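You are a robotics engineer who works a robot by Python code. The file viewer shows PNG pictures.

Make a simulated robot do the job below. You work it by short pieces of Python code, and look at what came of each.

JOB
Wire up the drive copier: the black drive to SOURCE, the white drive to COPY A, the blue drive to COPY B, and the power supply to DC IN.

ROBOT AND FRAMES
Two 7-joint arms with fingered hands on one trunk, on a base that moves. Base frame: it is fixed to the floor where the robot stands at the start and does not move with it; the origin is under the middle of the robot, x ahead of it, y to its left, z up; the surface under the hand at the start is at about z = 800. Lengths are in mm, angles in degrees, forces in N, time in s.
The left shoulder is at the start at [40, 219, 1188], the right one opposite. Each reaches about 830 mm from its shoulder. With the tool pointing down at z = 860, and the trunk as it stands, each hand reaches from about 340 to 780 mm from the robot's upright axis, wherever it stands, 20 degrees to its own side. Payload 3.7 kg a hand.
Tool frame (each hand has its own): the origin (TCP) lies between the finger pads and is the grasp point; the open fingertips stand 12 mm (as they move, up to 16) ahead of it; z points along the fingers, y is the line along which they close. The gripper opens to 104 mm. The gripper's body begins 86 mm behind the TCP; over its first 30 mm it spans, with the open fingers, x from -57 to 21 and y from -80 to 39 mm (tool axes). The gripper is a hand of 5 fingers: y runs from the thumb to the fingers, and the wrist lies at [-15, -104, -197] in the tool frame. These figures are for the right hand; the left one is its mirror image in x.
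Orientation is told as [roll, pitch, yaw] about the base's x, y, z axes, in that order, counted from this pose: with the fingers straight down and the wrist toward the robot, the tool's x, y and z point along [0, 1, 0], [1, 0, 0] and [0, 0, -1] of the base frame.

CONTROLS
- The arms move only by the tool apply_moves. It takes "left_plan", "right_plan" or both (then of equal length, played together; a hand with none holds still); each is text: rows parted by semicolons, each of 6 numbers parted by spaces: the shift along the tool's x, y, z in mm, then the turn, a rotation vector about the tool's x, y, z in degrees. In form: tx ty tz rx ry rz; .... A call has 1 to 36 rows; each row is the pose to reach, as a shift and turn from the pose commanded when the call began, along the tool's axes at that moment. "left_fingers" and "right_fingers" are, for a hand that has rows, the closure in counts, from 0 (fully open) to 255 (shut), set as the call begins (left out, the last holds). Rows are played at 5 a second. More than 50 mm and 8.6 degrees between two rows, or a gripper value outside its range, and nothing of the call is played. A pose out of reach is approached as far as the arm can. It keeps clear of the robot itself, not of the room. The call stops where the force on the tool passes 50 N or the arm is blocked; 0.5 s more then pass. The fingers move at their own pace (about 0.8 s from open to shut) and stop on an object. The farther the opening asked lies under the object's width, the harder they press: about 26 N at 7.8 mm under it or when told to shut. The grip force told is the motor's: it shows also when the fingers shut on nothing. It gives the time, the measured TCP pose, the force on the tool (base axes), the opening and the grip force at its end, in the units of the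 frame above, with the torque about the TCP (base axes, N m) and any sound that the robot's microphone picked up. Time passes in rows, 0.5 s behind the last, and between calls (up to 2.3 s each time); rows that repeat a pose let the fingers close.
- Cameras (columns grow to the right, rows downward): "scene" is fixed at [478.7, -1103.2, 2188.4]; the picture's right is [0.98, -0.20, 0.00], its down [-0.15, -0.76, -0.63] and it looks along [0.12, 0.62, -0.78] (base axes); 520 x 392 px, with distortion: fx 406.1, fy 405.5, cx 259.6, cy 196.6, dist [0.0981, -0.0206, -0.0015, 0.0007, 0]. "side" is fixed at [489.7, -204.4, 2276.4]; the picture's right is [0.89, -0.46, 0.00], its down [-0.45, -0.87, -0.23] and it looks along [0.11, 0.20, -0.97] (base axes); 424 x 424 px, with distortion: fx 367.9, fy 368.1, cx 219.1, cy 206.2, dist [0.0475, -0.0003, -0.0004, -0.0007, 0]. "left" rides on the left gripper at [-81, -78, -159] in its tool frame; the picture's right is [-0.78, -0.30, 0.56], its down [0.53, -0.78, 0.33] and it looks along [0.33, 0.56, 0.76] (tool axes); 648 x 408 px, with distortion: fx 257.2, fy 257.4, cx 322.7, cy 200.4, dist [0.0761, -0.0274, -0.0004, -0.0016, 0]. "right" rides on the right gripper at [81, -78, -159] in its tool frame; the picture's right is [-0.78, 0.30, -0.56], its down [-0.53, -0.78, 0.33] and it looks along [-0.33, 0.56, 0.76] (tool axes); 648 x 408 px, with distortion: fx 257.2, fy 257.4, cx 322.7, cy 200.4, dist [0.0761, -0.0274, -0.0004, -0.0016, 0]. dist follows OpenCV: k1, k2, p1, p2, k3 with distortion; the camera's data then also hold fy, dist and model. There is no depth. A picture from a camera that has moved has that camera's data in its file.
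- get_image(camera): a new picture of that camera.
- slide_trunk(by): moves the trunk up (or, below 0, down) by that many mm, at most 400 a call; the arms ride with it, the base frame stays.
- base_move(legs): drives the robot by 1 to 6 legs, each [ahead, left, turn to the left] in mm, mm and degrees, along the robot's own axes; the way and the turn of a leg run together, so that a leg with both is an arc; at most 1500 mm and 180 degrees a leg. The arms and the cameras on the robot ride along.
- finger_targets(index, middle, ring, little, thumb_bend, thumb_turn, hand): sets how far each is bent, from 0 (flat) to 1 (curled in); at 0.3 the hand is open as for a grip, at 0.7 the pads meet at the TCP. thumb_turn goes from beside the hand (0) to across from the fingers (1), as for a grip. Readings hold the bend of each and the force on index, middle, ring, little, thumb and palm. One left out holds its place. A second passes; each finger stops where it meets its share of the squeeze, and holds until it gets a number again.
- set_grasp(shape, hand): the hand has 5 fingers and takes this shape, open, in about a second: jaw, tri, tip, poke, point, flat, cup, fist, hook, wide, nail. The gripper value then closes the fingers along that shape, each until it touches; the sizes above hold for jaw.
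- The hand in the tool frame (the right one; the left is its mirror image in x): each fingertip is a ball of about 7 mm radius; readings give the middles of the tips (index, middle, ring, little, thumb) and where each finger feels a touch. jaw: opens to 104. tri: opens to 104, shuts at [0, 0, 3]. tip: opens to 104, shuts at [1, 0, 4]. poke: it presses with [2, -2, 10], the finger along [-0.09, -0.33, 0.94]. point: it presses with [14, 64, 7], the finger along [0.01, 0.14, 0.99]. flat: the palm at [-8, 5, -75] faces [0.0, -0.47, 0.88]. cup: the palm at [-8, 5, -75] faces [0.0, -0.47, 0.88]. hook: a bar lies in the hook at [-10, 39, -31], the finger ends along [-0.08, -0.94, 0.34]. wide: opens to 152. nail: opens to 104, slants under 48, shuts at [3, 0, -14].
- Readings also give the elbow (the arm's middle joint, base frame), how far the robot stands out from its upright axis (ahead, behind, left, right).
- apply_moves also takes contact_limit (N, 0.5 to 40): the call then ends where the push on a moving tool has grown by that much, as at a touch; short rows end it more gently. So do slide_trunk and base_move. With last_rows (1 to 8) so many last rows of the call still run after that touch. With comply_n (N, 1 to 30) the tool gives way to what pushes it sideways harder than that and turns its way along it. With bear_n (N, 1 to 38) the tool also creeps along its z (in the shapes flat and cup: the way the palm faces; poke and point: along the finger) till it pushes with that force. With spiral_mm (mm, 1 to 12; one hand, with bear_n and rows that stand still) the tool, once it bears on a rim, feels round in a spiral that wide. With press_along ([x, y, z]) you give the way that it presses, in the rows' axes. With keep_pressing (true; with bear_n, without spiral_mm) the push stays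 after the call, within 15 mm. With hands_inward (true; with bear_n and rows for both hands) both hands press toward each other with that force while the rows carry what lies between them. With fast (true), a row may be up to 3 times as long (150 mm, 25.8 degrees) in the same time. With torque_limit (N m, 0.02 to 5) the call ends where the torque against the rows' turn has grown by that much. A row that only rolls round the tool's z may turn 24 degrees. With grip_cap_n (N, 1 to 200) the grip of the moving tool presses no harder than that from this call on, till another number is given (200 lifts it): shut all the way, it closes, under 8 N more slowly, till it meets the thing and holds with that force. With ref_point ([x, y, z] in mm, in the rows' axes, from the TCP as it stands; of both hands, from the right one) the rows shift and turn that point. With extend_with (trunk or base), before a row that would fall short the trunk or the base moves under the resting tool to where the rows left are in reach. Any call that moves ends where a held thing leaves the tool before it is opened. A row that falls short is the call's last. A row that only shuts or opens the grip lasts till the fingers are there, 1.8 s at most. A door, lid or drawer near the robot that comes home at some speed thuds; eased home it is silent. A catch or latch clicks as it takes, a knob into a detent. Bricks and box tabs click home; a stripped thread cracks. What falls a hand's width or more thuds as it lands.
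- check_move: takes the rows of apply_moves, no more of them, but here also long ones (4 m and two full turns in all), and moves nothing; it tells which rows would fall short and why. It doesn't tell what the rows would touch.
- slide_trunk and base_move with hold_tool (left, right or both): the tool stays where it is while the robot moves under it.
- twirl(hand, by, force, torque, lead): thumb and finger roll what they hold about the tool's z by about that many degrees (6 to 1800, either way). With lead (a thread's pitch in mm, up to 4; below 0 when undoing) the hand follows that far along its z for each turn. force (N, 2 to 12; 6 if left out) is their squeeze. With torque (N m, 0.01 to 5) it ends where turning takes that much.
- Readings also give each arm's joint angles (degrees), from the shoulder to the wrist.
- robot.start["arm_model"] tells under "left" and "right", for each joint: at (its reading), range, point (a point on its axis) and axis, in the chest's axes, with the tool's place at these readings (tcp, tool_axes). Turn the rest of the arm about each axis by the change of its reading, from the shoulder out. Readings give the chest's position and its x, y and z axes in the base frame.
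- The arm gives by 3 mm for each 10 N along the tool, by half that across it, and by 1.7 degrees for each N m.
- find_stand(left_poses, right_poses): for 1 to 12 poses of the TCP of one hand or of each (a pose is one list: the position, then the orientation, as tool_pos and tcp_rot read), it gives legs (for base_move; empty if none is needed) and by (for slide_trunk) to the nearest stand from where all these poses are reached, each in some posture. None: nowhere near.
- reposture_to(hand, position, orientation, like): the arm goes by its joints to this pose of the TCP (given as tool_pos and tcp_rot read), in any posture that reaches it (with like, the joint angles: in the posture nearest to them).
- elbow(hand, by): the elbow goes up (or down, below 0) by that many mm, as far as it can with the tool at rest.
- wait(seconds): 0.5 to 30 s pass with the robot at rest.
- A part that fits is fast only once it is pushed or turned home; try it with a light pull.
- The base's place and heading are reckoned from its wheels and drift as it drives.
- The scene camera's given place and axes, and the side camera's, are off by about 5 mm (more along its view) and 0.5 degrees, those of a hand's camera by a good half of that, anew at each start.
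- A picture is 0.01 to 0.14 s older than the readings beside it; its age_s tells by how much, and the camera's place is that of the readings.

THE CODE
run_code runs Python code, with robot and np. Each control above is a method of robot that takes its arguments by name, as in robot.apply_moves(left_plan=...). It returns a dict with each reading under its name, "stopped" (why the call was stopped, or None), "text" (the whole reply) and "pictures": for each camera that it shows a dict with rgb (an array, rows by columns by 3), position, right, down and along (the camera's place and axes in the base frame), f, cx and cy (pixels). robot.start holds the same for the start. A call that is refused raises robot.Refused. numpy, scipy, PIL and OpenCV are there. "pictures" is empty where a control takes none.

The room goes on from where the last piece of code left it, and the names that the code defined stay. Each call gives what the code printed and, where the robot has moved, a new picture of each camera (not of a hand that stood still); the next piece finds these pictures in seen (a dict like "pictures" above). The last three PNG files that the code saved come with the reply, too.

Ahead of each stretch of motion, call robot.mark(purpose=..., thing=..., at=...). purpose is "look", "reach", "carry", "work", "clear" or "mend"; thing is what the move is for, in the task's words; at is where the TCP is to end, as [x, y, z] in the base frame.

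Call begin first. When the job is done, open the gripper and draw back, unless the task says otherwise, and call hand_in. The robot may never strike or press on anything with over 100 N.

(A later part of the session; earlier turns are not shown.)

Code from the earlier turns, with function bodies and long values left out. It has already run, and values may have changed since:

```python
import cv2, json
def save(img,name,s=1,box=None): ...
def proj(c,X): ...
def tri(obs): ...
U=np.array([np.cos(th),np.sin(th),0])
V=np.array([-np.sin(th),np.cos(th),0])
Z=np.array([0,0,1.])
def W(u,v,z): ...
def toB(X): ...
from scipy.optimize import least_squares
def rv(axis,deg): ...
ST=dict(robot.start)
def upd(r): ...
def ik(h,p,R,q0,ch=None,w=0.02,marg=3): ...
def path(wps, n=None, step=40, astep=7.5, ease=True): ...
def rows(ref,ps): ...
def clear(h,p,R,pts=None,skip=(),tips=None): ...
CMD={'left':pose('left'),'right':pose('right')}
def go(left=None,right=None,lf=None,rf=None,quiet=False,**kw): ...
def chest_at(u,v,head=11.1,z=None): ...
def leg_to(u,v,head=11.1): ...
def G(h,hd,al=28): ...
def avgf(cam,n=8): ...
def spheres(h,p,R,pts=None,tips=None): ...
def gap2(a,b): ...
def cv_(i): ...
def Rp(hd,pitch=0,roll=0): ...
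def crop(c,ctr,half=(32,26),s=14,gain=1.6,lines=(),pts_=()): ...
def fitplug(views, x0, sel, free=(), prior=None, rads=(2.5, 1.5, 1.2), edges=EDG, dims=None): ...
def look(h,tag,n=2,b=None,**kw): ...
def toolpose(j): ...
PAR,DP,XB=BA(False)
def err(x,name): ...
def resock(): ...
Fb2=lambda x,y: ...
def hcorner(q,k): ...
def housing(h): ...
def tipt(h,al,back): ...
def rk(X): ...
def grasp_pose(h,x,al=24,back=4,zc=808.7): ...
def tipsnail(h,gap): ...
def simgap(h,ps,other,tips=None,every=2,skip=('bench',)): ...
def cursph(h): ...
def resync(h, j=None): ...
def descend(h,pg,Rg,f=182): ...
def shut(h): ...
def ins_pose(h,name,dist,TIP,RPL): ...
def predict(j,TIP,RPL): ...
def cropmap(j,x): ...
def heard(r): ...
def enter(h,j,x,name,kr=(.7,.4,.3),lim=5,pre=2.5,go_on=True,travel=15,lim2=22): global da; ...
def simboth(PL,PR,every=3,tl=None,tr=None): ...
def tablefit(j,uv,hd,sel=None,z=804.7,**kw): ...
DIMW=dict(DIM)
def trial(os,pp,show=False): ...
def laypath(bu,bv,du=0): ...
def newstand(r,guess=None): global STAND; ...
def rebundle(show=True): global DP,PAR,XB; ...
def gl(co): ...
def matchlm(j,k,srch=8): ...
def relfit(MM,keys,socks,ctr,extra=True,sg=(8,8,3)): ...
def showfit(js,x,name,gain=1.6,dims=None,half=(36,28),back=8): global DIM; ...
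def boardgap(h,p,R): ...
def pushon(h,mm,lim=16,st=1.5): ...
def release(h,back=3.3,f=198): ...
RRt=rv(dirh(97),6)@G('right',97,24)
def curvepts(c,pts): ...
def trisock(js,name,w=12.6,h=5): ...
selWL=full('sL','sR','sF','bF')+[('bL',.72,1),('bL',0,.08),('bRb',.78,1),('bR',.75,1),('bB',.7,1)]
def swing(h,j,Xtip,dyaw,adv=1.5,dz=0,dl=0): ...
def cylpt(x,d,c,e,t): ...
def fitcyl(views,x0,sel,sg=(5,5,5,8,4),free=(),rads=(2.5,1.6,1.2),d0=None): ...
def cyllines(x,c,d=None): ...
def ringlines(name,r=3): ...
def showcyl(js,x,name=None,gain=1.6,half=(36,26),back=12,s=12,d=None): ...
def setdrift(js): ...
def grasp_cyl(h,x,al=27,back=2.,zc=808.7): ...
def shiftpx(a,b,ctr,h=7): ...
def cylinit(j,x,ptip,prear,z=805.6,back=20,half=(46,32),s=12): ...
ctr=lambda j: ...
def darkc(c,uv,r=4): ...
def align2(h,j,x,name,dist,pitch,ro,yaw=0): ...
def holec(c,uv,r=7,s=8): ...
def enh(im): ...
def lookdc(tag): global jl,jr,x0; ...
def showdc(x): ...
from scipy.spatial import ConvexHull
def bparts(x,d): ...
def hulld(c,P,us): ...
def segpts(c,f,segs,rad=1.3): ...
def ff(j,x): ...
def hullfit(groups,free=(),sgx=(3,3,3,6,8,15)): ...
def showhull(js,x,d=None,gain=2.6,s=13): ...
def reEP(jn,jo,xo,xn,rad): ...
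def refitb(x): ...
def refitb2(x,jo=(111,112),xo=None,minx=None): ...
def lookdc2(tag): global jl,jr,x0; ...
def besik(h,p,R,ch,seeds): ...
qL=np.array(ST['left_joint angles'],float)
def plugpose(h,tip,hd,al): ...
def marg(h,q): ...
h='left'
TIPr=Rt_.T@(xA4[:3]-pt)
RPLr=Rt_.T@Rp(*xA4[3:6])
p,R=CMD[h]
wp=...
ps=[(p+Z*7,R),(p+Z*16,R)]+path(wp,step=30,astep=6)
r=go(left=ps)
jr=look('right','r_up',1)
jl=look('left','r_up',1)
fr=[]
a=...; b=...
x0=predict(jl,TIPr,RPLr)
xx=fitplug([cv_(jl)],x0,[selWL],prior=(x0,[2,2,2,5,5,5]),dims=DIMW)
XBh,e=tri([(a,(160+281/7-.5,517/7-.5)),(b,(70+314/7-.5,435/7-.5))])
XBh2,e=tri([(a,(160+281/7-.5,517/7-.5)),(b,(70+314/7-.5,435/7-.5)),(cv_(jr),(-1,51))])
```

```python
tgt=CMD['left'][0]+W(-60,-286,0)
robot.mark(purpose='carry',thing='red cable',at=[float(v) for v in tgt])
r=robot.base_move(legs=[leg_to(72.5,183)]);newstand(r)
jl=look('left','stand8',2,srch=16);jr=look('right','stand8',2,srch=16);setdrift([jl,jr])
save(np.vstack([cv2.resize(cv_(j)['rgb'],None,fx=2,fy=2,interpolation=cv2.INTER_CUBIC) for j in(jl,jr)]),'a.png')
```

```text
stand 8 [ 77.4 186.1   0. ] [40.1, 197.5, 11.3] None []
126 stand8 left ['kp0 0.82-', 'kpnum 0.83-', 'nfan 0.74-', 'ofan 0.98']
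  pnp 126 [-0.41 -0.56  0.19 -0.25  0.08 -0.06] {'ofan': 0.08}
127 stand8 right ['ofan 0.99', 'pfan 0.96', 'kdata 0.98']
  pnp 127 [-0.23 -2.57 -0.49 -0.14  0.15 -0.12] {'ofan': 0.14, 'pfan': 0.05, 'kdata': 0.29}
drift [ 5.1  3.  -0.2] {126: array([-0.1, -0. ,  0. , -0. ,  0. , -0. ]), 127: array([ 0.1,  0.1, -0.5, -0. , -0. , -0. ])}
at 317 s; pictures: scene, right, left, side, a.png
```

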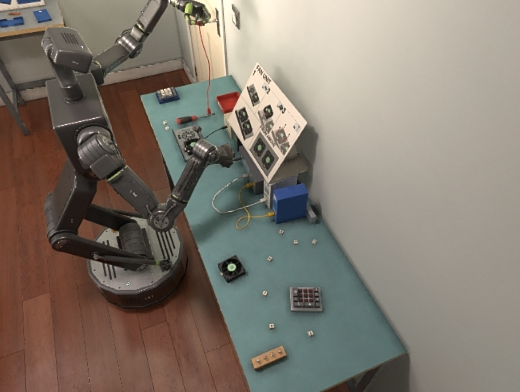

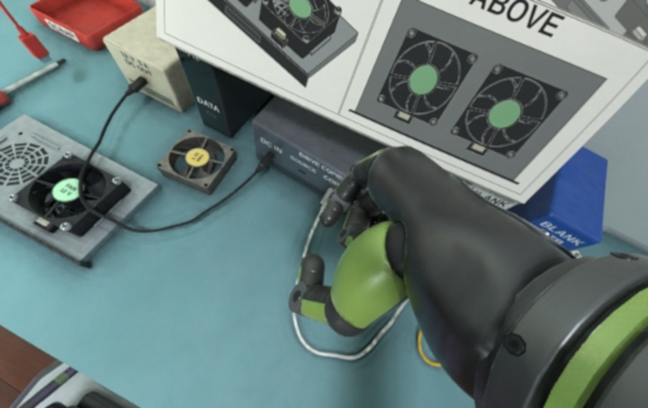

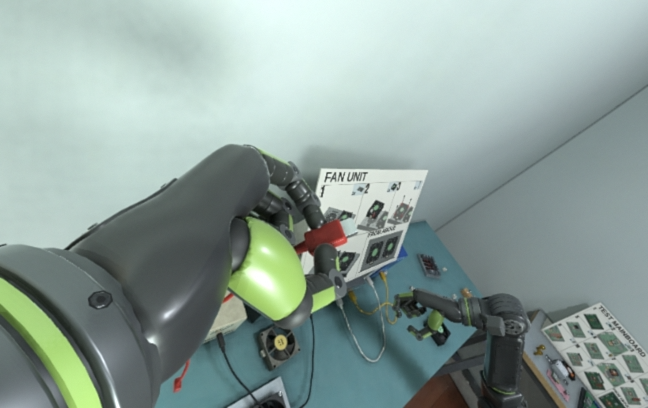

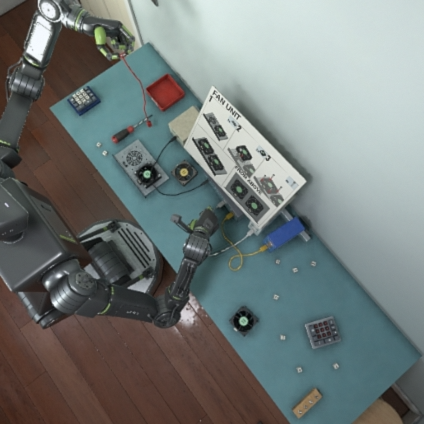

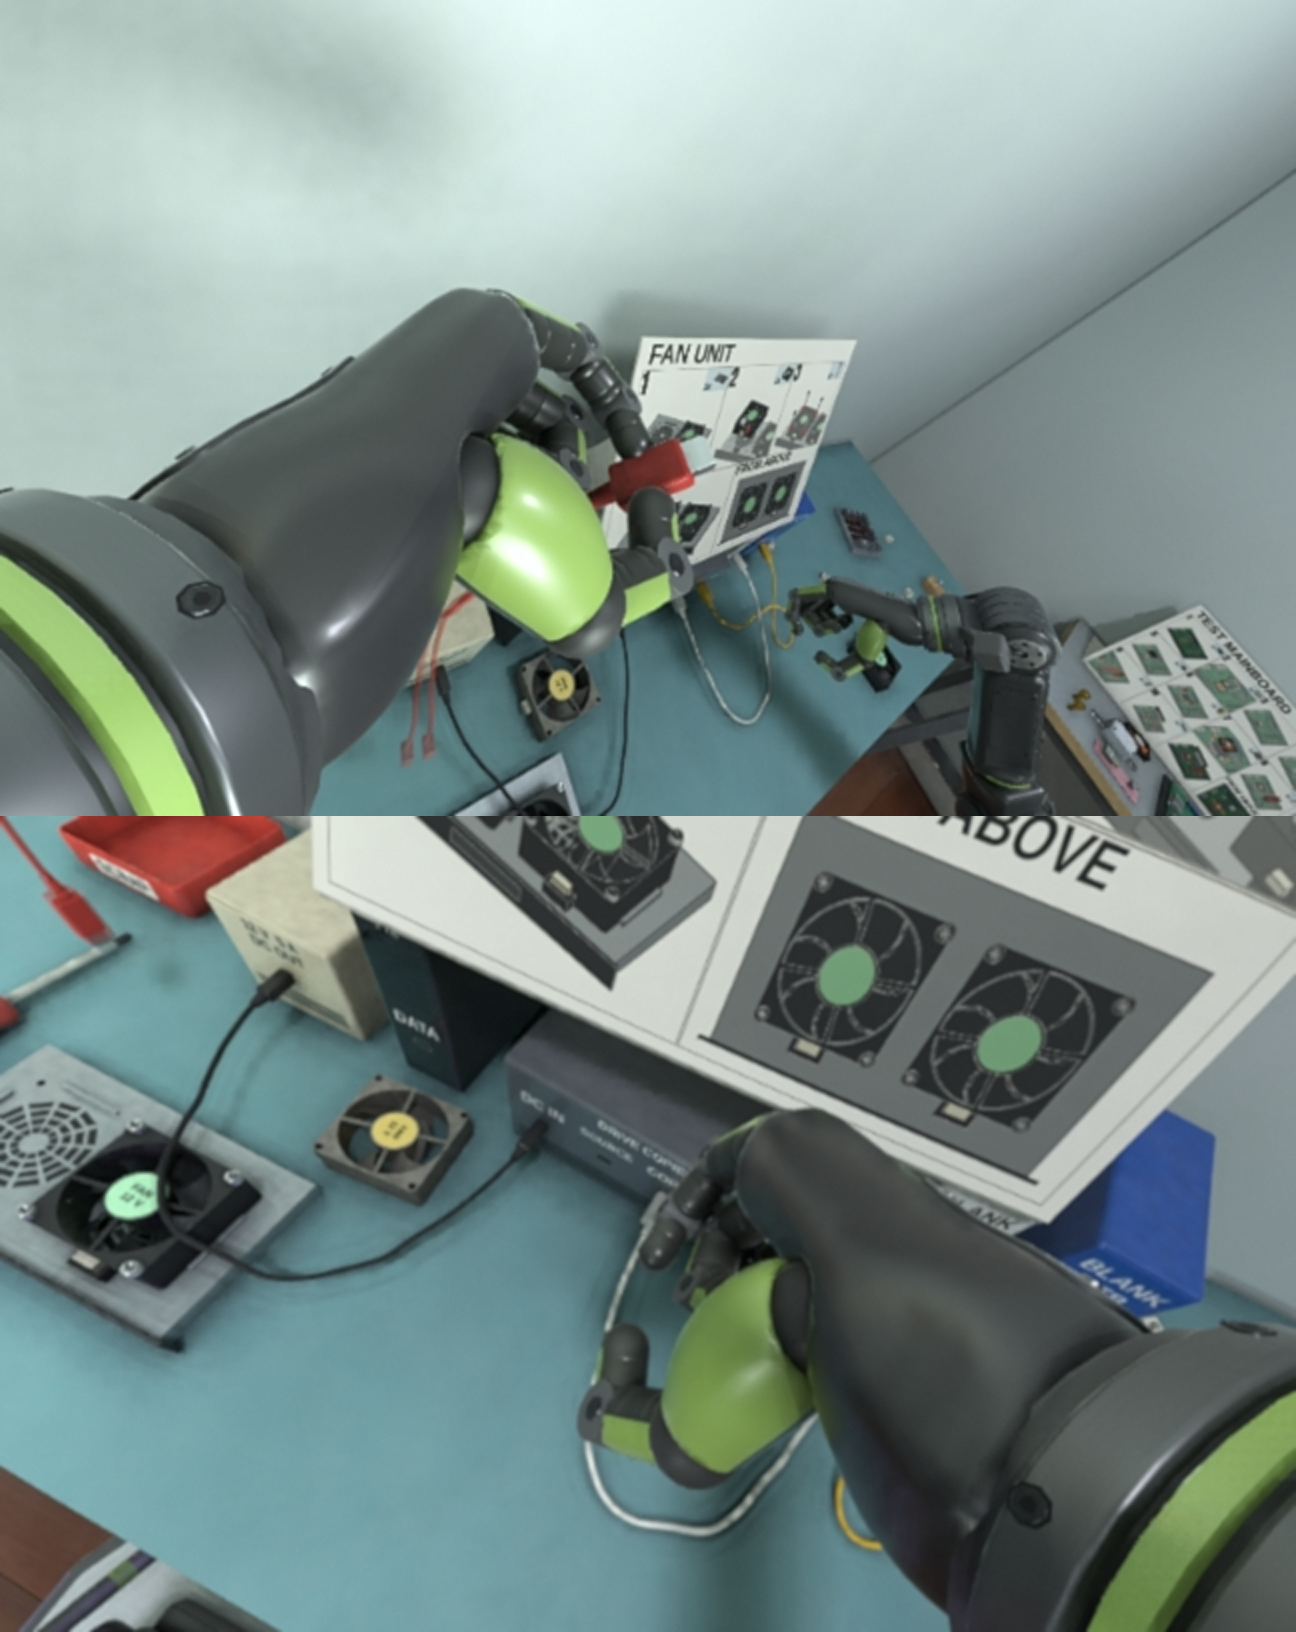

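```python
def redc(c,box):
    x0,y0,x1,y1=box;im=c['f32'][y0:y1,x0:x1];m=np.clip(im[...,0]-im[...,1]-25,0,None);m=cv2.erode(m,np.ones((3,3)));yy,xx=np.mgrid[y0:y1,x0:x1];return np.array([(m*xx).sum(),(m*yy).sum()])/m.sum()
jl=look('left','hang',1);jr=look('right','hang',1)
cs=[avgf('left',1) for i in range(3)]
print([redc(c,(160,362,240,400)).round(1) for c in [cv_(jl)]+cs])
save(np.hstack([crop(cv_(jl),(195,365),s=12,half=(38,38),gain=1.3)[0],crop(cv_(jr),(38,42),s=12,half=(38,38),gain=1.3)[0]]),'a.png')
```

```text
128 hang left ['kp0 0.81-', 'kpnum 0.81-', 'nfan 0.75-', 'ofan 1.00']
  pnp 128 [-0.13 -0.11  0.03 -0.03  0.03 -0.02] {'ofan': 0.02}
129 hang right ['ofan 1.00', 'pfan 1.00', 'kdata 1.00']
  pnp 129 [ 0.13  0.19 -0.75 -0.03  0.01 -0.03] {'ofan': 0.22, 'pfan': 0.07, 'kdata': 0.1}
[array([168.4, 387.1]), array([168.4, 387. ]), array([168.3, 387. ]), array([168.3, 387.1])]
at 319 s; pictures: a.png
```

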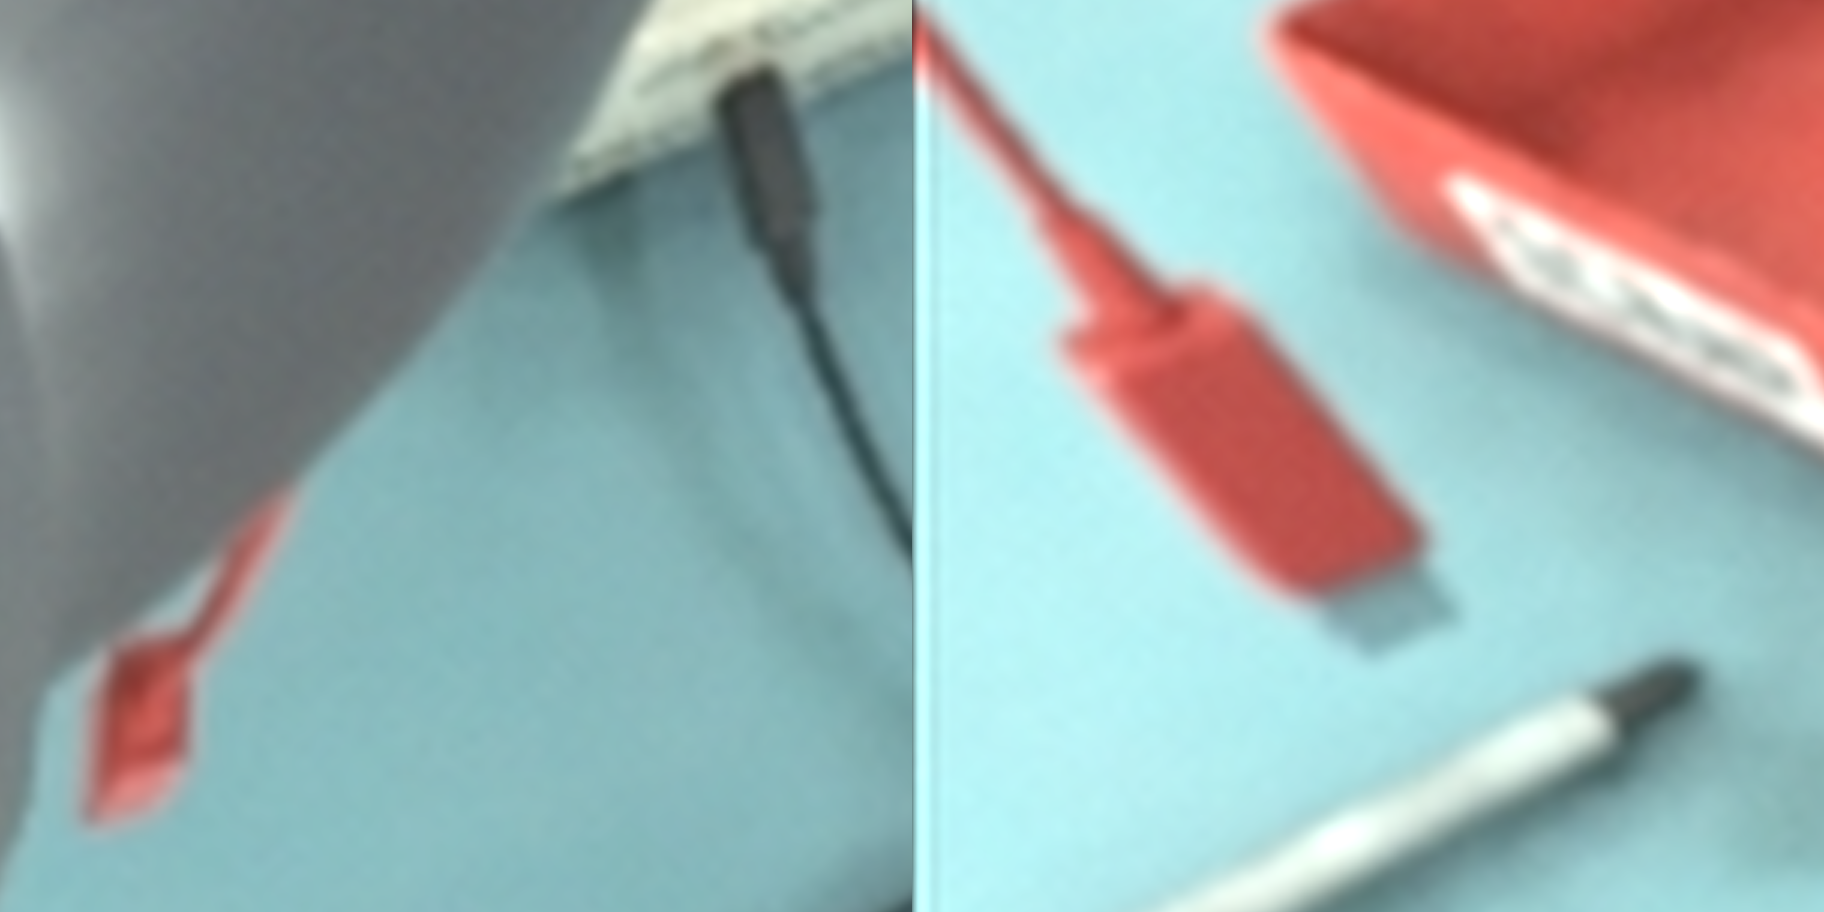

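```python
def redblob(c,box):
    x0,y0,x1,y1=box;im=c['f32'][y0:y1,x0:x1];m=((im[...,0]-im[...,1])>35).astype(np.uint8);m=cv2.erode(m,np.ones((4,4)))
    n,lab,st,cen=cv2.connectedComponentsWithStats(m);return [(cen[i]+[x0-.5,y0-.5],st[i,4]) for i in range(1,n)]
def hangpos():
    c1=avgf('left',1);c2=avgf('right',1);o=[]
    for c,j in((c1,jl),(c2,jr)):
        d=dict(cv_(j));d['f32']=c['f32'];d['rgb']=c['rgb'];o.append(d)
    bl=redblob(o[0],(150,350,260,405));br_=redblob(o[1],(0,0,130,95));best=None
    for u1,_ in bl:
        for u2,_ in br_:
            X,e=tri([(o[0],u1),(o[1],u2)])
            if best is None or e.sum()<best[1].sum(): best=(X,e)
    return best,o
for i in range(5):
    r=upd(robot.wait(seconds=1.0));bst,o=hangpos();print(r['text'].split('\n')[0][:30],None if bst is None else (toB(bst[0]).round(),bst[1].round(1)))
save(np.hstack([crop(o[0],(195,365),s=12,half=(38,38),gain=1.3)[0],crop(o[1],(38,42),s=12,half=(38,38),gain=1.3)[0]]),'a.png');print(toB(toolpose(jl)[0]))
```

```text
time: 320.1 (array([642., 419., 890.]), array([0.1, 0.1]))
time: 321.1 (array([642., 420., 890.]), array([0.3, 0.3]))
time: 322.1 (array([642., 420., 889.]), array([0.3, 0.3]))
time: 323.1 (array([642., 420., 889.]), array([0.3, 0.3]))
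time: 324.1 (array([642., 420., 890.]), array([0.4, 0.4]))
[ 640.4  385.1 1333.1]
at 324 s; pictures: scene, side, a.png
```

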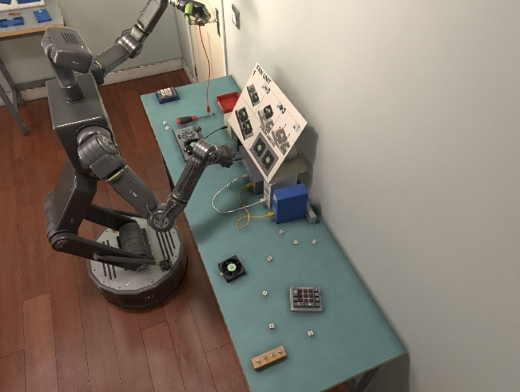

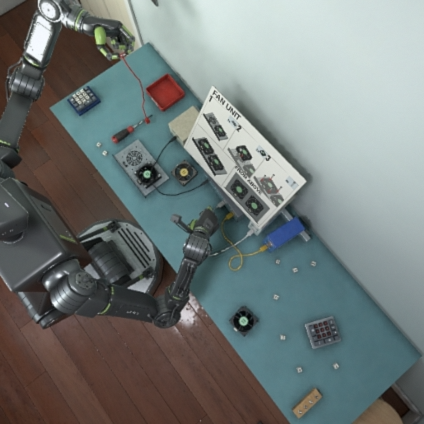

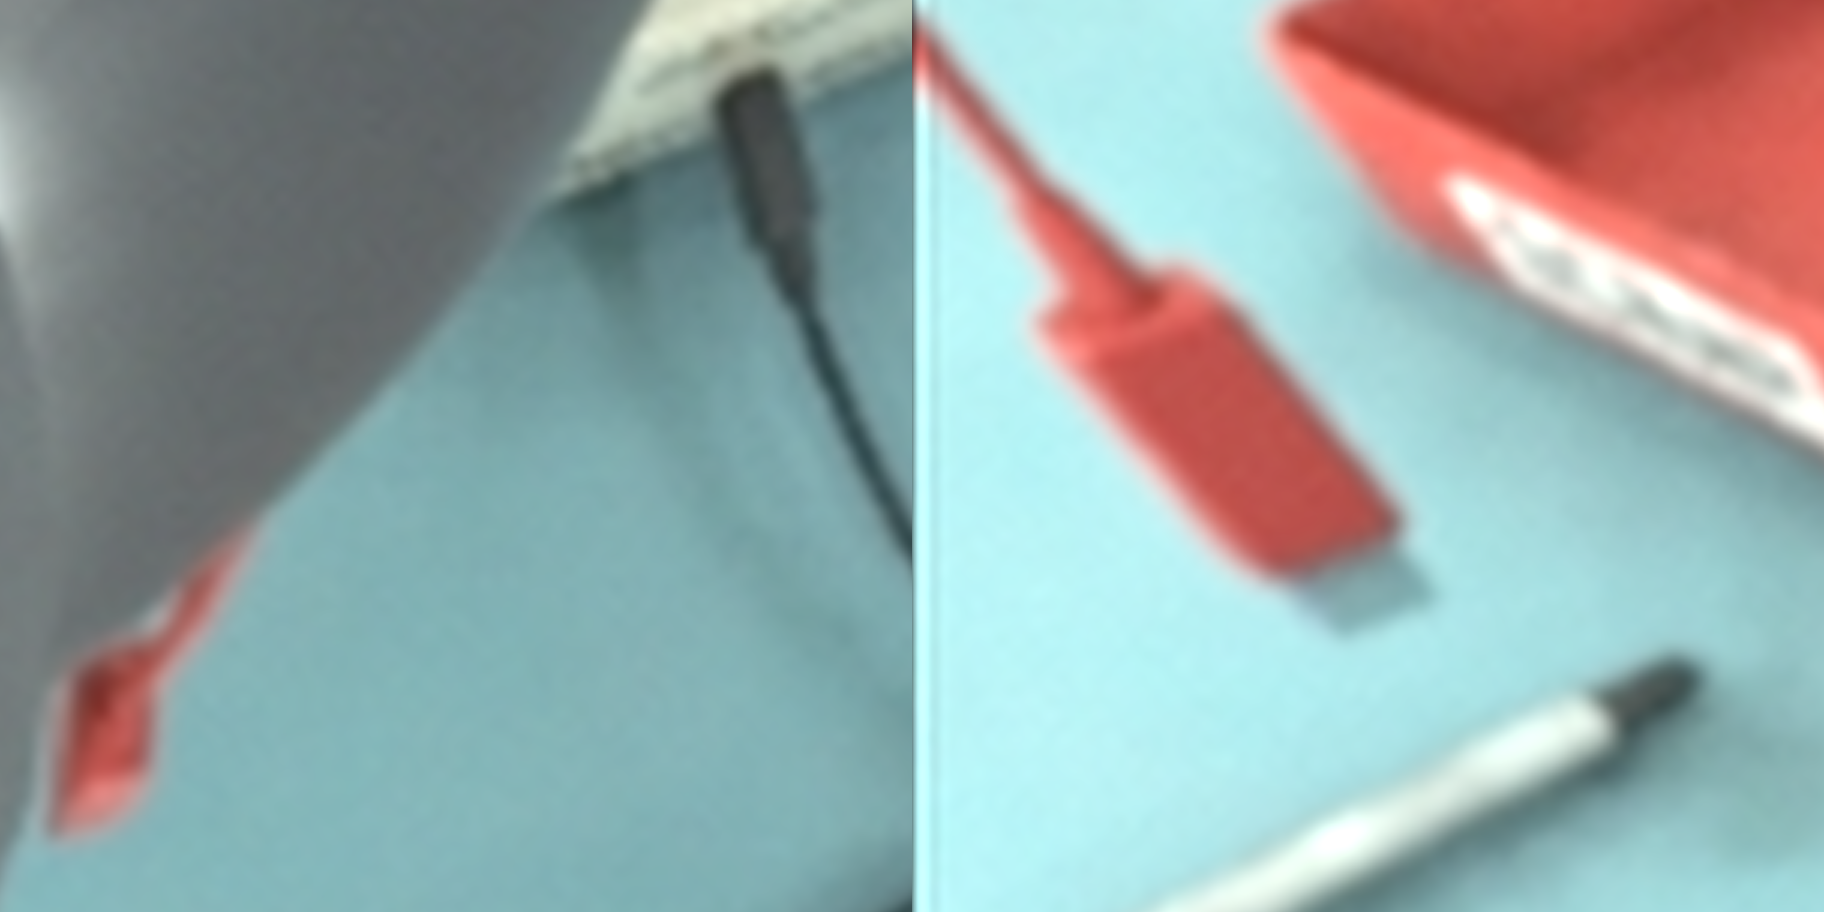

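```python
def usbparts(ctr,R,d=DIMW,r=1.8):
    def sq(s,w,hh,r):
        t=np.linspace(0,np.pi/2,4);return np.vstack([np.c_[np.full(4,s),sy*(w-r+r*np.cos(t)),sz*(hh-r+r*np.sin(t))] for sy in(-1,1) for sz in(-1,1)])
    L=d['L']/2;b=np.vstack([sq(s,d['Wd']/2,d['H']/2,r) for s in(-L,L)]);s_=np.vstack([sq(s,d['sw']/2,2.25,.3) for s in(L,L+d['sl'])])
    return b@R.T+ctr,s_@R.T+ctr
fR=crop(o[1],(38,42),s=12,half=(38,38))[1];fL=crop(o[0],(195,365),s=12,half=(38,38))[1]
eR=segpts(o[1],fR,[('b',(140,350),(310,545)),('b',(330,565),(365,578)),('b',(305,300),(480,500)),('b',(395,572),(470,540)),('b',(125,318),(145,295)),('s',(505,555),(520,590)),('s',(445,628),(510,603)),('s',(385,595),(420,625))])
eL=segpts(o[0],fL,[('b',(68,690),(50,815)),('b',(158,700),(152,770)),('b',(75,832),(125,815)),('b',(85,658),(120,643))])
res=[]
for hd0 in(20,65,110,155):
    def f(q):
        R=rv(U,q[4])@rv(V,q[5])@Rp(q[3],-90,0);b_,s_=usbparts(q[:3],R)
        return np.r_[hulld(o[1],b_,eR['b']),hulld(o[1],s_,eR['s']),hulld(o[0],b_,eL['b']),q[4:]/30]/.35
    s=least_squares(f,np.r_[bst[0],hd0,0,0],loss='soft_l1');print(hd0,toB(s.x[:3]).round(1),s.x[3:].round(1),round(s.cost,1));res.append(s)
q=min(res,key=lambda s:s.cost).x;b_,s_=usbparts(q[:3],rv(U,q[4])@rv(V,q[5])@Rp(q[3],-90,0))
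def hl(c,P): v=ConvexHull(proj(c,P).reshape(-1,2)).vertices;return [(P[a],P[b],(255,255,0)) for a,b in zip(v,np.roll(v,1))]
save(np.hstack([crop(o[0],(195,365),s=12,half=(38,38),gain=1.3,lines=hl(o[0],b_)+hl(o[0],s_))[0],crop(o[1],(38,42),s=12,half=(38,38),gain=1.3,lines=hl(o[1],b_)+hl(o[1],s_))[0]]),'a.png')
```

```text
20 [642.4 418.8 889.8] [24.2 -8.8  3.2] 74.7
65 [642.8 419.8 888.1] [71.5 -2.9  0.5] 38.2
110 [643.2 420.9 887.8] [115.7  -2.8   0.5] 77.7
155 [643.2 420.9 887.8] [115.7  -2.8   0.5] 77.7
at 324 s; pictures: a.png
```

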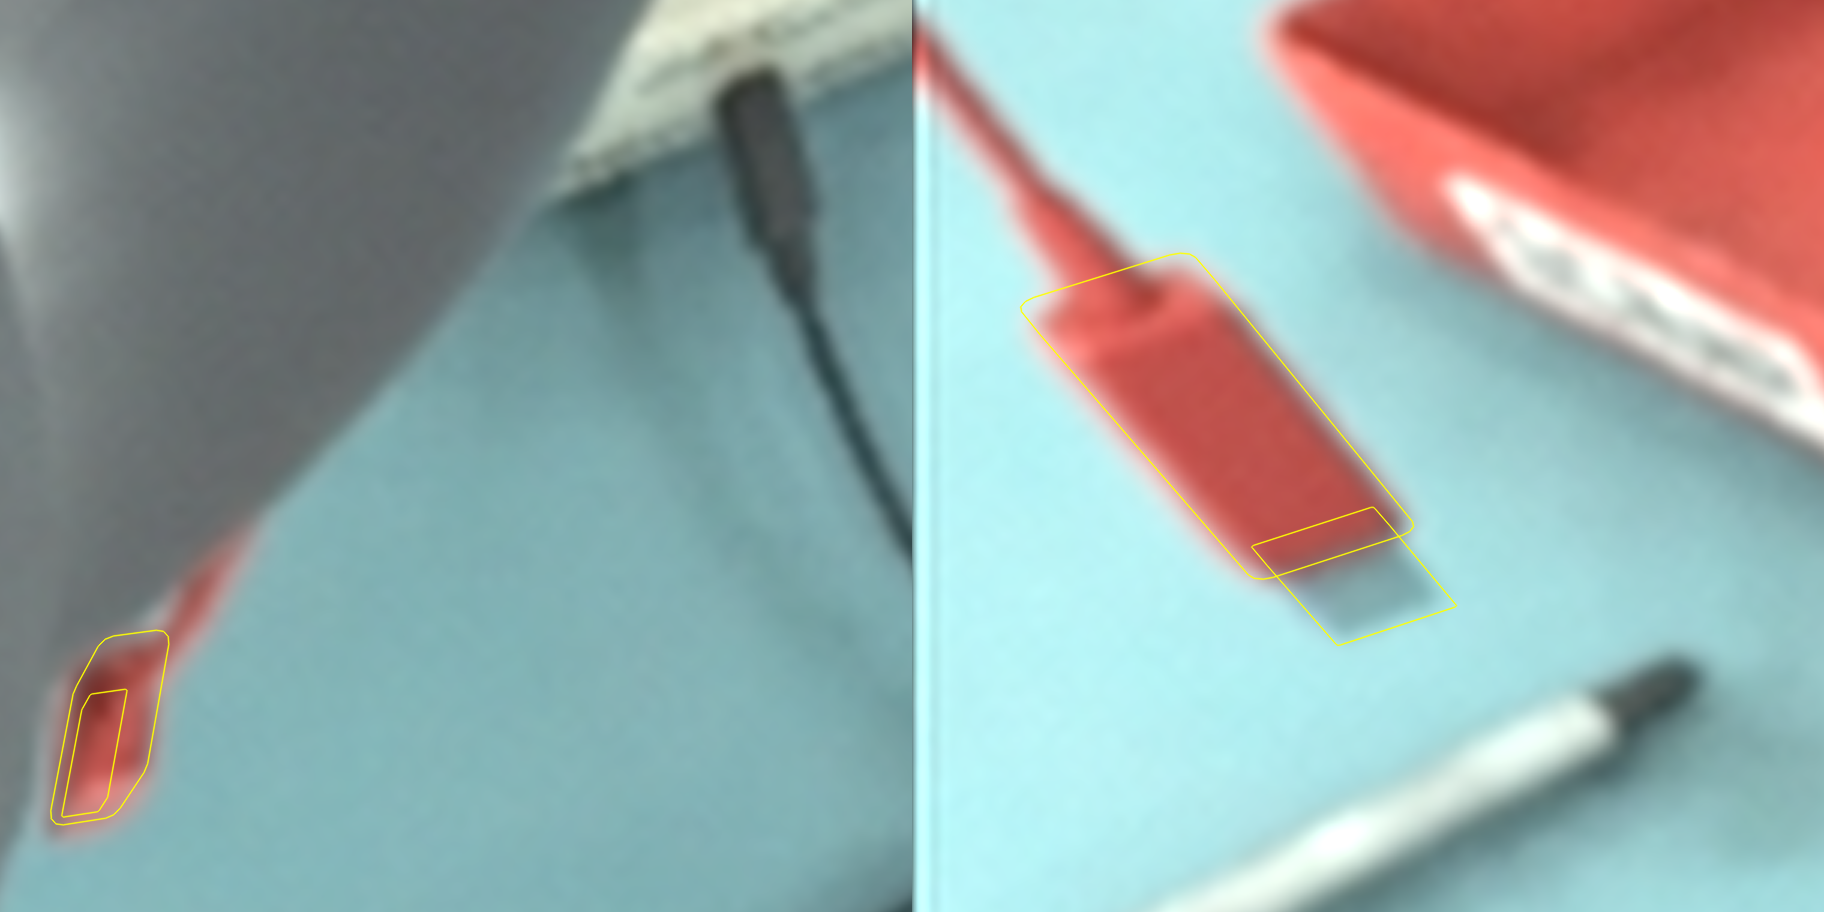

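```python
h='left';p,R=CMD[h];off=p-toolpose(jl)[0];print(toB(off))
TW=lambda u,v,z:W(u,v,z)+off
w1=[(p,R),(TW(627,412,1268),R)]
w2=[(TW(627,412,1268),R),(TW(616,369,1254),R),(TW(606,330,1229),R),(TW(597,293,1199),G(h,-100,66)),(TW(576,202,1100),G(h,-98,55)),(TW(558,116,1000),G(h,-88,42)),(TW(556,62,935),G(h,-68,32))]
PL1=path(w1,n=7);PL2=path(w2,step=22,astep=5);PL=PL1+PL2;print(len(PL))
ROB=(TW(588,-312,912),RRt);pr,Rr=CMD['right']
PR=path([(pr,Rr),(TW(555,-190,985),RRt),ROB],n=20);PR=PR+[PR[-1]]*(len(PL)-len(PR))
simboth(PL,PR,4,tipsnail(h,11),tipsnail('right',22))
print(robot.check_move(left_plan=rows(CMD[h],PL),right_plan=rows(CMD['right'],PR))['text'][:300])
for (u,v) in[(77,186),(62,50),(48,-80)]:
    ch=chest_at(u,v);q,e,pts=ik(h,*PL[-1],np.array([40,50,-50,110,40,-70,80.]),ch);q2,e2,_=ik('right',*ROB,qL,ch);print(q.round(),round(e),q2.round(),round(e2))
for d in(-25,-3,12): q,e,pts=ik(h,*plugpose(h,W(684+d,26,845),-2,24),q,ch);print(q.round(),round(e),clear(h,*plugpose(h,W(684+d,26,845),-2,24),pts,('bench','copier'),tipsnail(h,11)))
```

```text
[-7.8  0.4  0.1]
33
r 0 [535. -55. 996.] [ 29.  39.  -2. 114.  63. -97.  29.] err0 ('board', np.float64(123.4), 3) other None
r 4 [ 538. -119.  993.] [ 26.  43.   5. 107.  67. -96.  20.] err0 ('board', np.float64(123.4), 3) other None
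r 8 [ 545. -178.  987.] [ 25.  47.   9.  98.  70. -95.  11.] err0 ('blue', np.float64(111.1), 3) other None
r 12 [ 556. -232.  971.] [ 27.  49.   9.  86.  71. -93.   0.] err0 ('blue', np.float64(90.6), 3) other None
r 16 [ 570. -284.  937.] [ 31.  49.   8.  70.  71. -90. -12.] err0 ('ycoil', np.float64(70.5), 12) other None
r 20 [ 580. -312.  912.] [ 36.  49.   5.  58.  70. -88. -21.] err0 ('ycoil', np.float64(63.9), 12) other None
r 24 [ 580. -312.  912.] [ 36.  49.   5.  58.  70. -88. -21.] err0 ('ycoil', np.float64(63.9), 12) other None
r 28 [ 580. -312.  912.] [ 36.  49.   5.  58.  70. -88. -21.] err0 ('ycoil', np.float64(63.9), 12) other None
r 32 [ 580. -312.  912.] [ 36.  49.   5.  58.  70. -88. -21.] err0 ('ycoil', np.float64(63.9), 12) other None
l 0 [ 631.  388. 1327.] [ 82.  42. -29.  71. 106. -79.  45.] err0 ('wall', np.float64(203.9), 3) other 411
l 4 [ 622.  406. 1283.] [ 74.  47. -27.  76. 109. -77.  42.] err0 ('wall', np.float64(213.0), 3) other 419
l 8 [ 611.  382. 1259.] [ 68.  48. -26.  85. 108. -72.  44.] err0 ('wall', np.float64(223.9), 3) other 422
l 12 [ 594.  314. 1217.] [ 61.  47. -30.  98. 101. -62.  52.] err0 ('board', np.float64(201.4), 21) other 422
l 16 [ 580.  256. 1161.] [ 58.  44. -36. 107.  87. -57.  61.] err0 ('board', np.float64(160.2), 21) other 420
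l 20 [ 568.  203. 1101.] [ 56.  39. -44. 113.  70. -56.  70.] err0 ('board', np.float64(125.3), 25) other 415
l 24 [ 557.  149. 1038.] [ 54.  30. -53. 116.  45. -64.  85.] err0 ('board', np.float64(103.4), 27) other 370
l 28 [548.  99. 980.] [ 52.  17. -63. 114.  23. -78.  98.] err0 ('board', np.float64(102.4), 3) other 299
l 32 [548.  62. 935.] [ 51.   4. -70. 103.   9. -92. 108.] err0 ('board', np.float64(105.4), 15) other 240
every row is in reach
left fingertips at the last pose, as now bent (base frame): [[535.0, 174.0, 950.0], [504.0, 197.0, 982.0], [493.0, 210.0, 978.0], [485.0, 221.0, 977.0], [512.0, 161.0, 951.0]]
right fingertips at the last pose, as now bent (base frame): [[650.0, -190.0, 923.0], [638.0, -218.0, 
[ 48.   3. -67. 103.   6. -93. 105.] 0 [ 49.  67. -44.  58. 107. -67. -20.] 0
[ 43.  25. -57. 118.  15. -86.  98.] 0 [ 54.  68. -59.  83.  98. -52.   7.] 0
[ 38.  47. -47. 121.  29. -71.  91.] 0 [ 63.  59. -70.  94.  80. -49.  34.] 0
[  49.    3.  -58.   67.   -1. -107.  137.] 0 ('wplugA', np.float64(24.3), 30)
[  52.    1.  -57.   60.   -0. -103.  136.] 0 ('wplugA', np.float64(19.0), 30)
[  54.   -1.  -57.   54.   -0. -100.  135.] 0 ('board', np.float64(13.5), 36)
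at 324 s; pictures: scene, side
```

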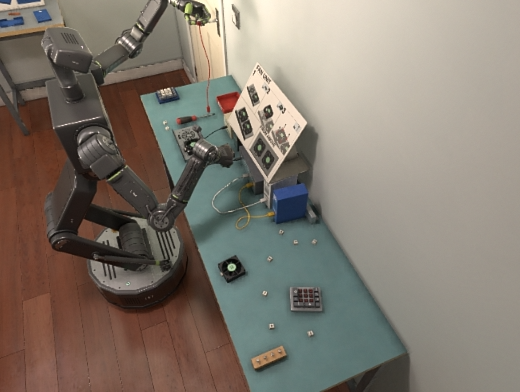

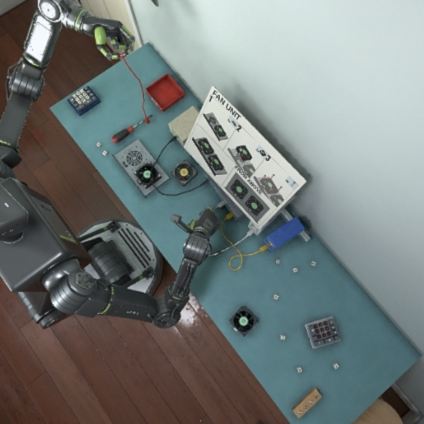

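```python
robot.mark(purpose='carry',thing='red cable',at=[float(v) for v in PL[-1][0]])
k=15;print(toB(PL[k-1][0]))
r=go(left=PL[:k]);print(heard(r))
jl=look('left','lay1',1);jr=look('right','lay1',2)
cB=W(628,430,805)
save(np.hstack([crop(cv_(j),proj(cv_(j),cB),s=7,half=(64,64),gain=1.3)[0] for j in(jl,jr)]),'a.png')
```

```text
[ 587.   284.2 1190.4]
t 327.6 stopped: None
  left uvz [ 587.2  283.9 1189.9] {'tcp_rot': [-65.1, 0.0, 1.0], 'contact_force': [0.1, -1.0, 0.4], 'torque': [-0.03, 0.0, -0.03], 'finger_gap': 9.6, 'finger_force': 11.5, 'finger forces': [11.9, 0.0, 0.1, 0.1, 11.8, 0.0], 'joint angles': [59.2, 46.2, -32.4, 103.5, 95.3, -59.0, 56.2]}
   ["left joints allow a turn about the tool's z of: [130.0, -130.0]"]
[]
130 lay1 left ['kp0 0.82-', 'kpnum 0.80-', 'nfan 0.98']
  pnp 130 [ 0.33 -0.    0.06 -0.02 -0.05  0.09] {'nfan': 0.04}
131 lay1 right ['ofan 1.00', 'pfan 1.00', 'kdata 1.00']
  pnp 131 [ 0.15  0.18 -0.67 -0.03  0.   -0.03] {'ofan': 0.24, 'pfan': 0.07, 'kdata': 0.09}
at 328 s; pictures: scene, left, side, a.png
```

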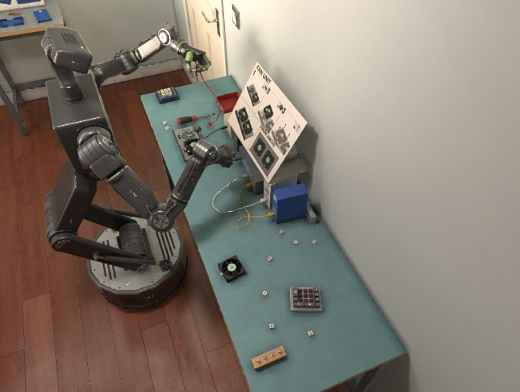

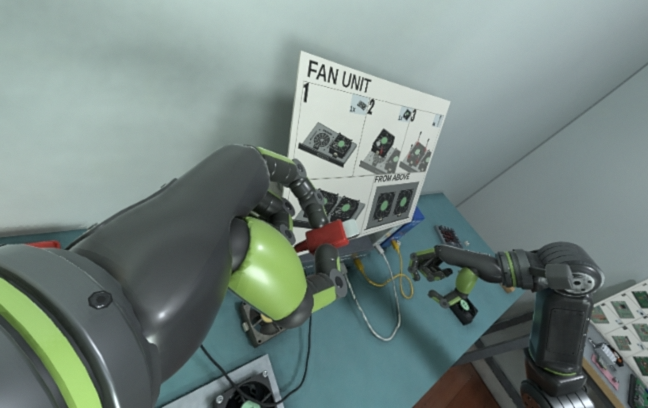

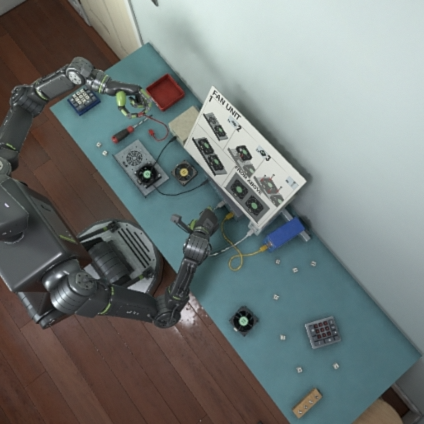

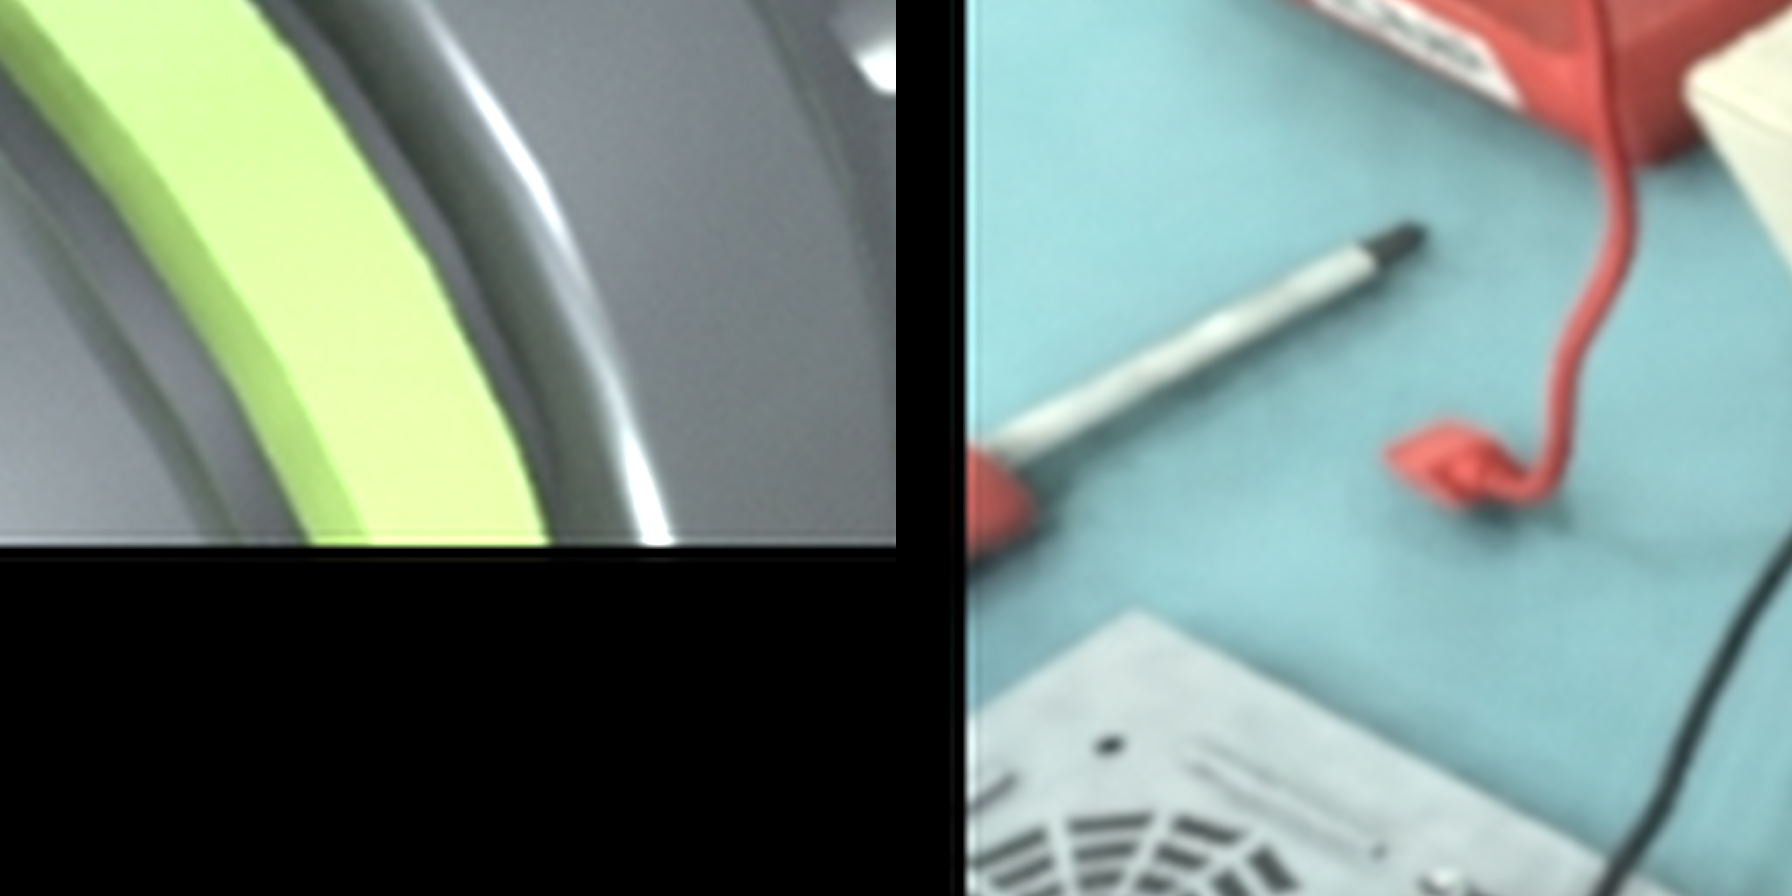

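```python
a=avgf('scene',6);b=avgf('side',6)
def grid(z=801): return [(W(u,v,z),(255,255,0)) for u in(550,600,650,700) for v in(300,350,400,450)]
save(np.hstack([crop(c,proj(c,W(630,370,860)),s=12,half=(32,40),gain=1.1,pts_=grid())[0] for c in(a,b)]+[crop(cv_(jr),proj(cv_(jr),W(630,380,830)),s=6,half=(64,80),gain=1.2,pts_=grid())[0]]),'a.png')
```

```text
at 328 s; pictures: none, as the robot has not moved
```

```python
im=np.hstack([crop(c,proj(c,W(630,370,860)),s=10,half=(32,40),gain=1.1,pts_=grid())[0] for c in(a,b)]+[crop(cv_(jr),proj(cv_(jr),W(630,380,830)),s=5,half=(64,80),gain=1.2,pts_=grid())[0]]);print(im.shape)
save(im,'c.png')
```

```text
(800, 1920, 3)
at 328 s; pictures: c.png
```

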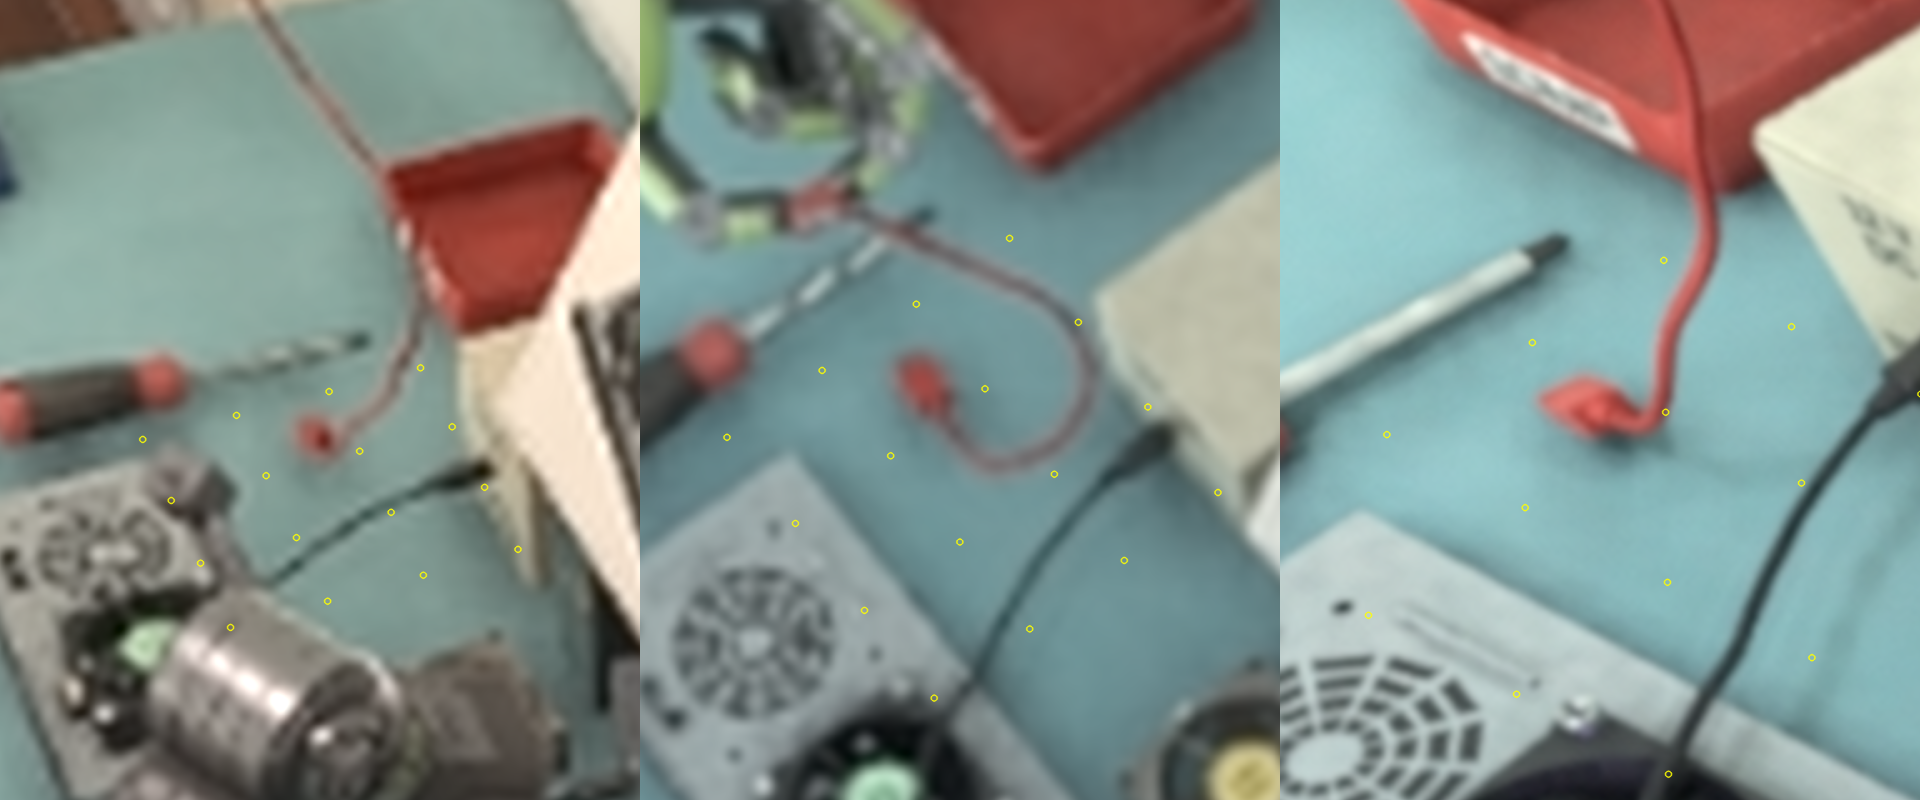

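```python
p,R=CMD[h]
PL=path([(p,R),(TW(570,196,1102),G(h,-98,55)),(TW(550,108,1000),G(h,-88,42)),(TW(546,52,935),G(h,-68,32))],step=20,astep=5)
PR=path([(pr,Rr),(TW(555,-190,985),RRt),ROB],n=len(PL)-5);PR=PR+[PR[-1]]*5;print(len(PL))
qq=[gap2(spheres(h,*pl_,ik(h,*pl_,np.array(ST['left_joint angles'],float))[2]),spheres('right',*pr_,ik('right',*pr_,np.array(ST['right_joint angles'],float))[2])) for pl_,pr_ in list(zip(PL,PR))[::4]];print(np.round(qq))
r=go(left=PL,right=PR);print(heard(r))
jl=look('left','lay2',1);jr=look('right','lay2',2)
a=avgf('scene',6);b=avgf('side',6)
save(np.hstack([crop(c,proj(c,W(600,270,830)),s=8,half=(56,56),gain=1.1,pts_=grid())[0] for c in(a,b)]),'a.png')
save(np.vstack([cv2.resize(cv_(j)['rgb'],None,fx=2,fy=2,interpolation=cv2.INTER_CUBIC) for j in(jl,jr)]),'b.png')
```

```text
20
[332. 360. 385. 340. 274.]
t 332.9 stopped: None
  left uvz [537.9  50.  936.9] {'tcp_rot': [-32.1, 0.0, 32.9], 'contact_force': [-0.9, 0.3, 0.4], 'torque': [0.04, -0.01, 0.0], 'finger_gap': 9.7, 'finger_force': 11.8, 'finger forces': [12.7, 0.1, 0.1, 0.0, 12.7, 0.0], 'joint angles': [51.9, 2.5, -72.0, 104.2, 8.7, -93.6, 110.7]}
  right uvz [ 580.4 -311.7  911.5] {'tcp_rot': [24.0, 5.9, 18.2], 'contact_force': [0.5, 0.0, -0.6], 'torque': [0.0, 0.03, 0.01], 'finger_gap': 22.5, 'finger_force': 0.1, 'finger forces': [0.0, 0.0, 0.0, 0.1, 0.1, 0.1], 'joint angles': [34.8, 49.5, 4.6, 59.5, 70.7, -87.5, -20.2]}
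   ["left joints allow a turn about the tool's z of: [280.0, -80.0]", "right joints allow a turn about the tool's z of: [130.0, -30.0]"]
[]
132 lay2 left []
133 lay2 right []
at 333 s; pictures: scene, right, left, side, a.png, b.png
```

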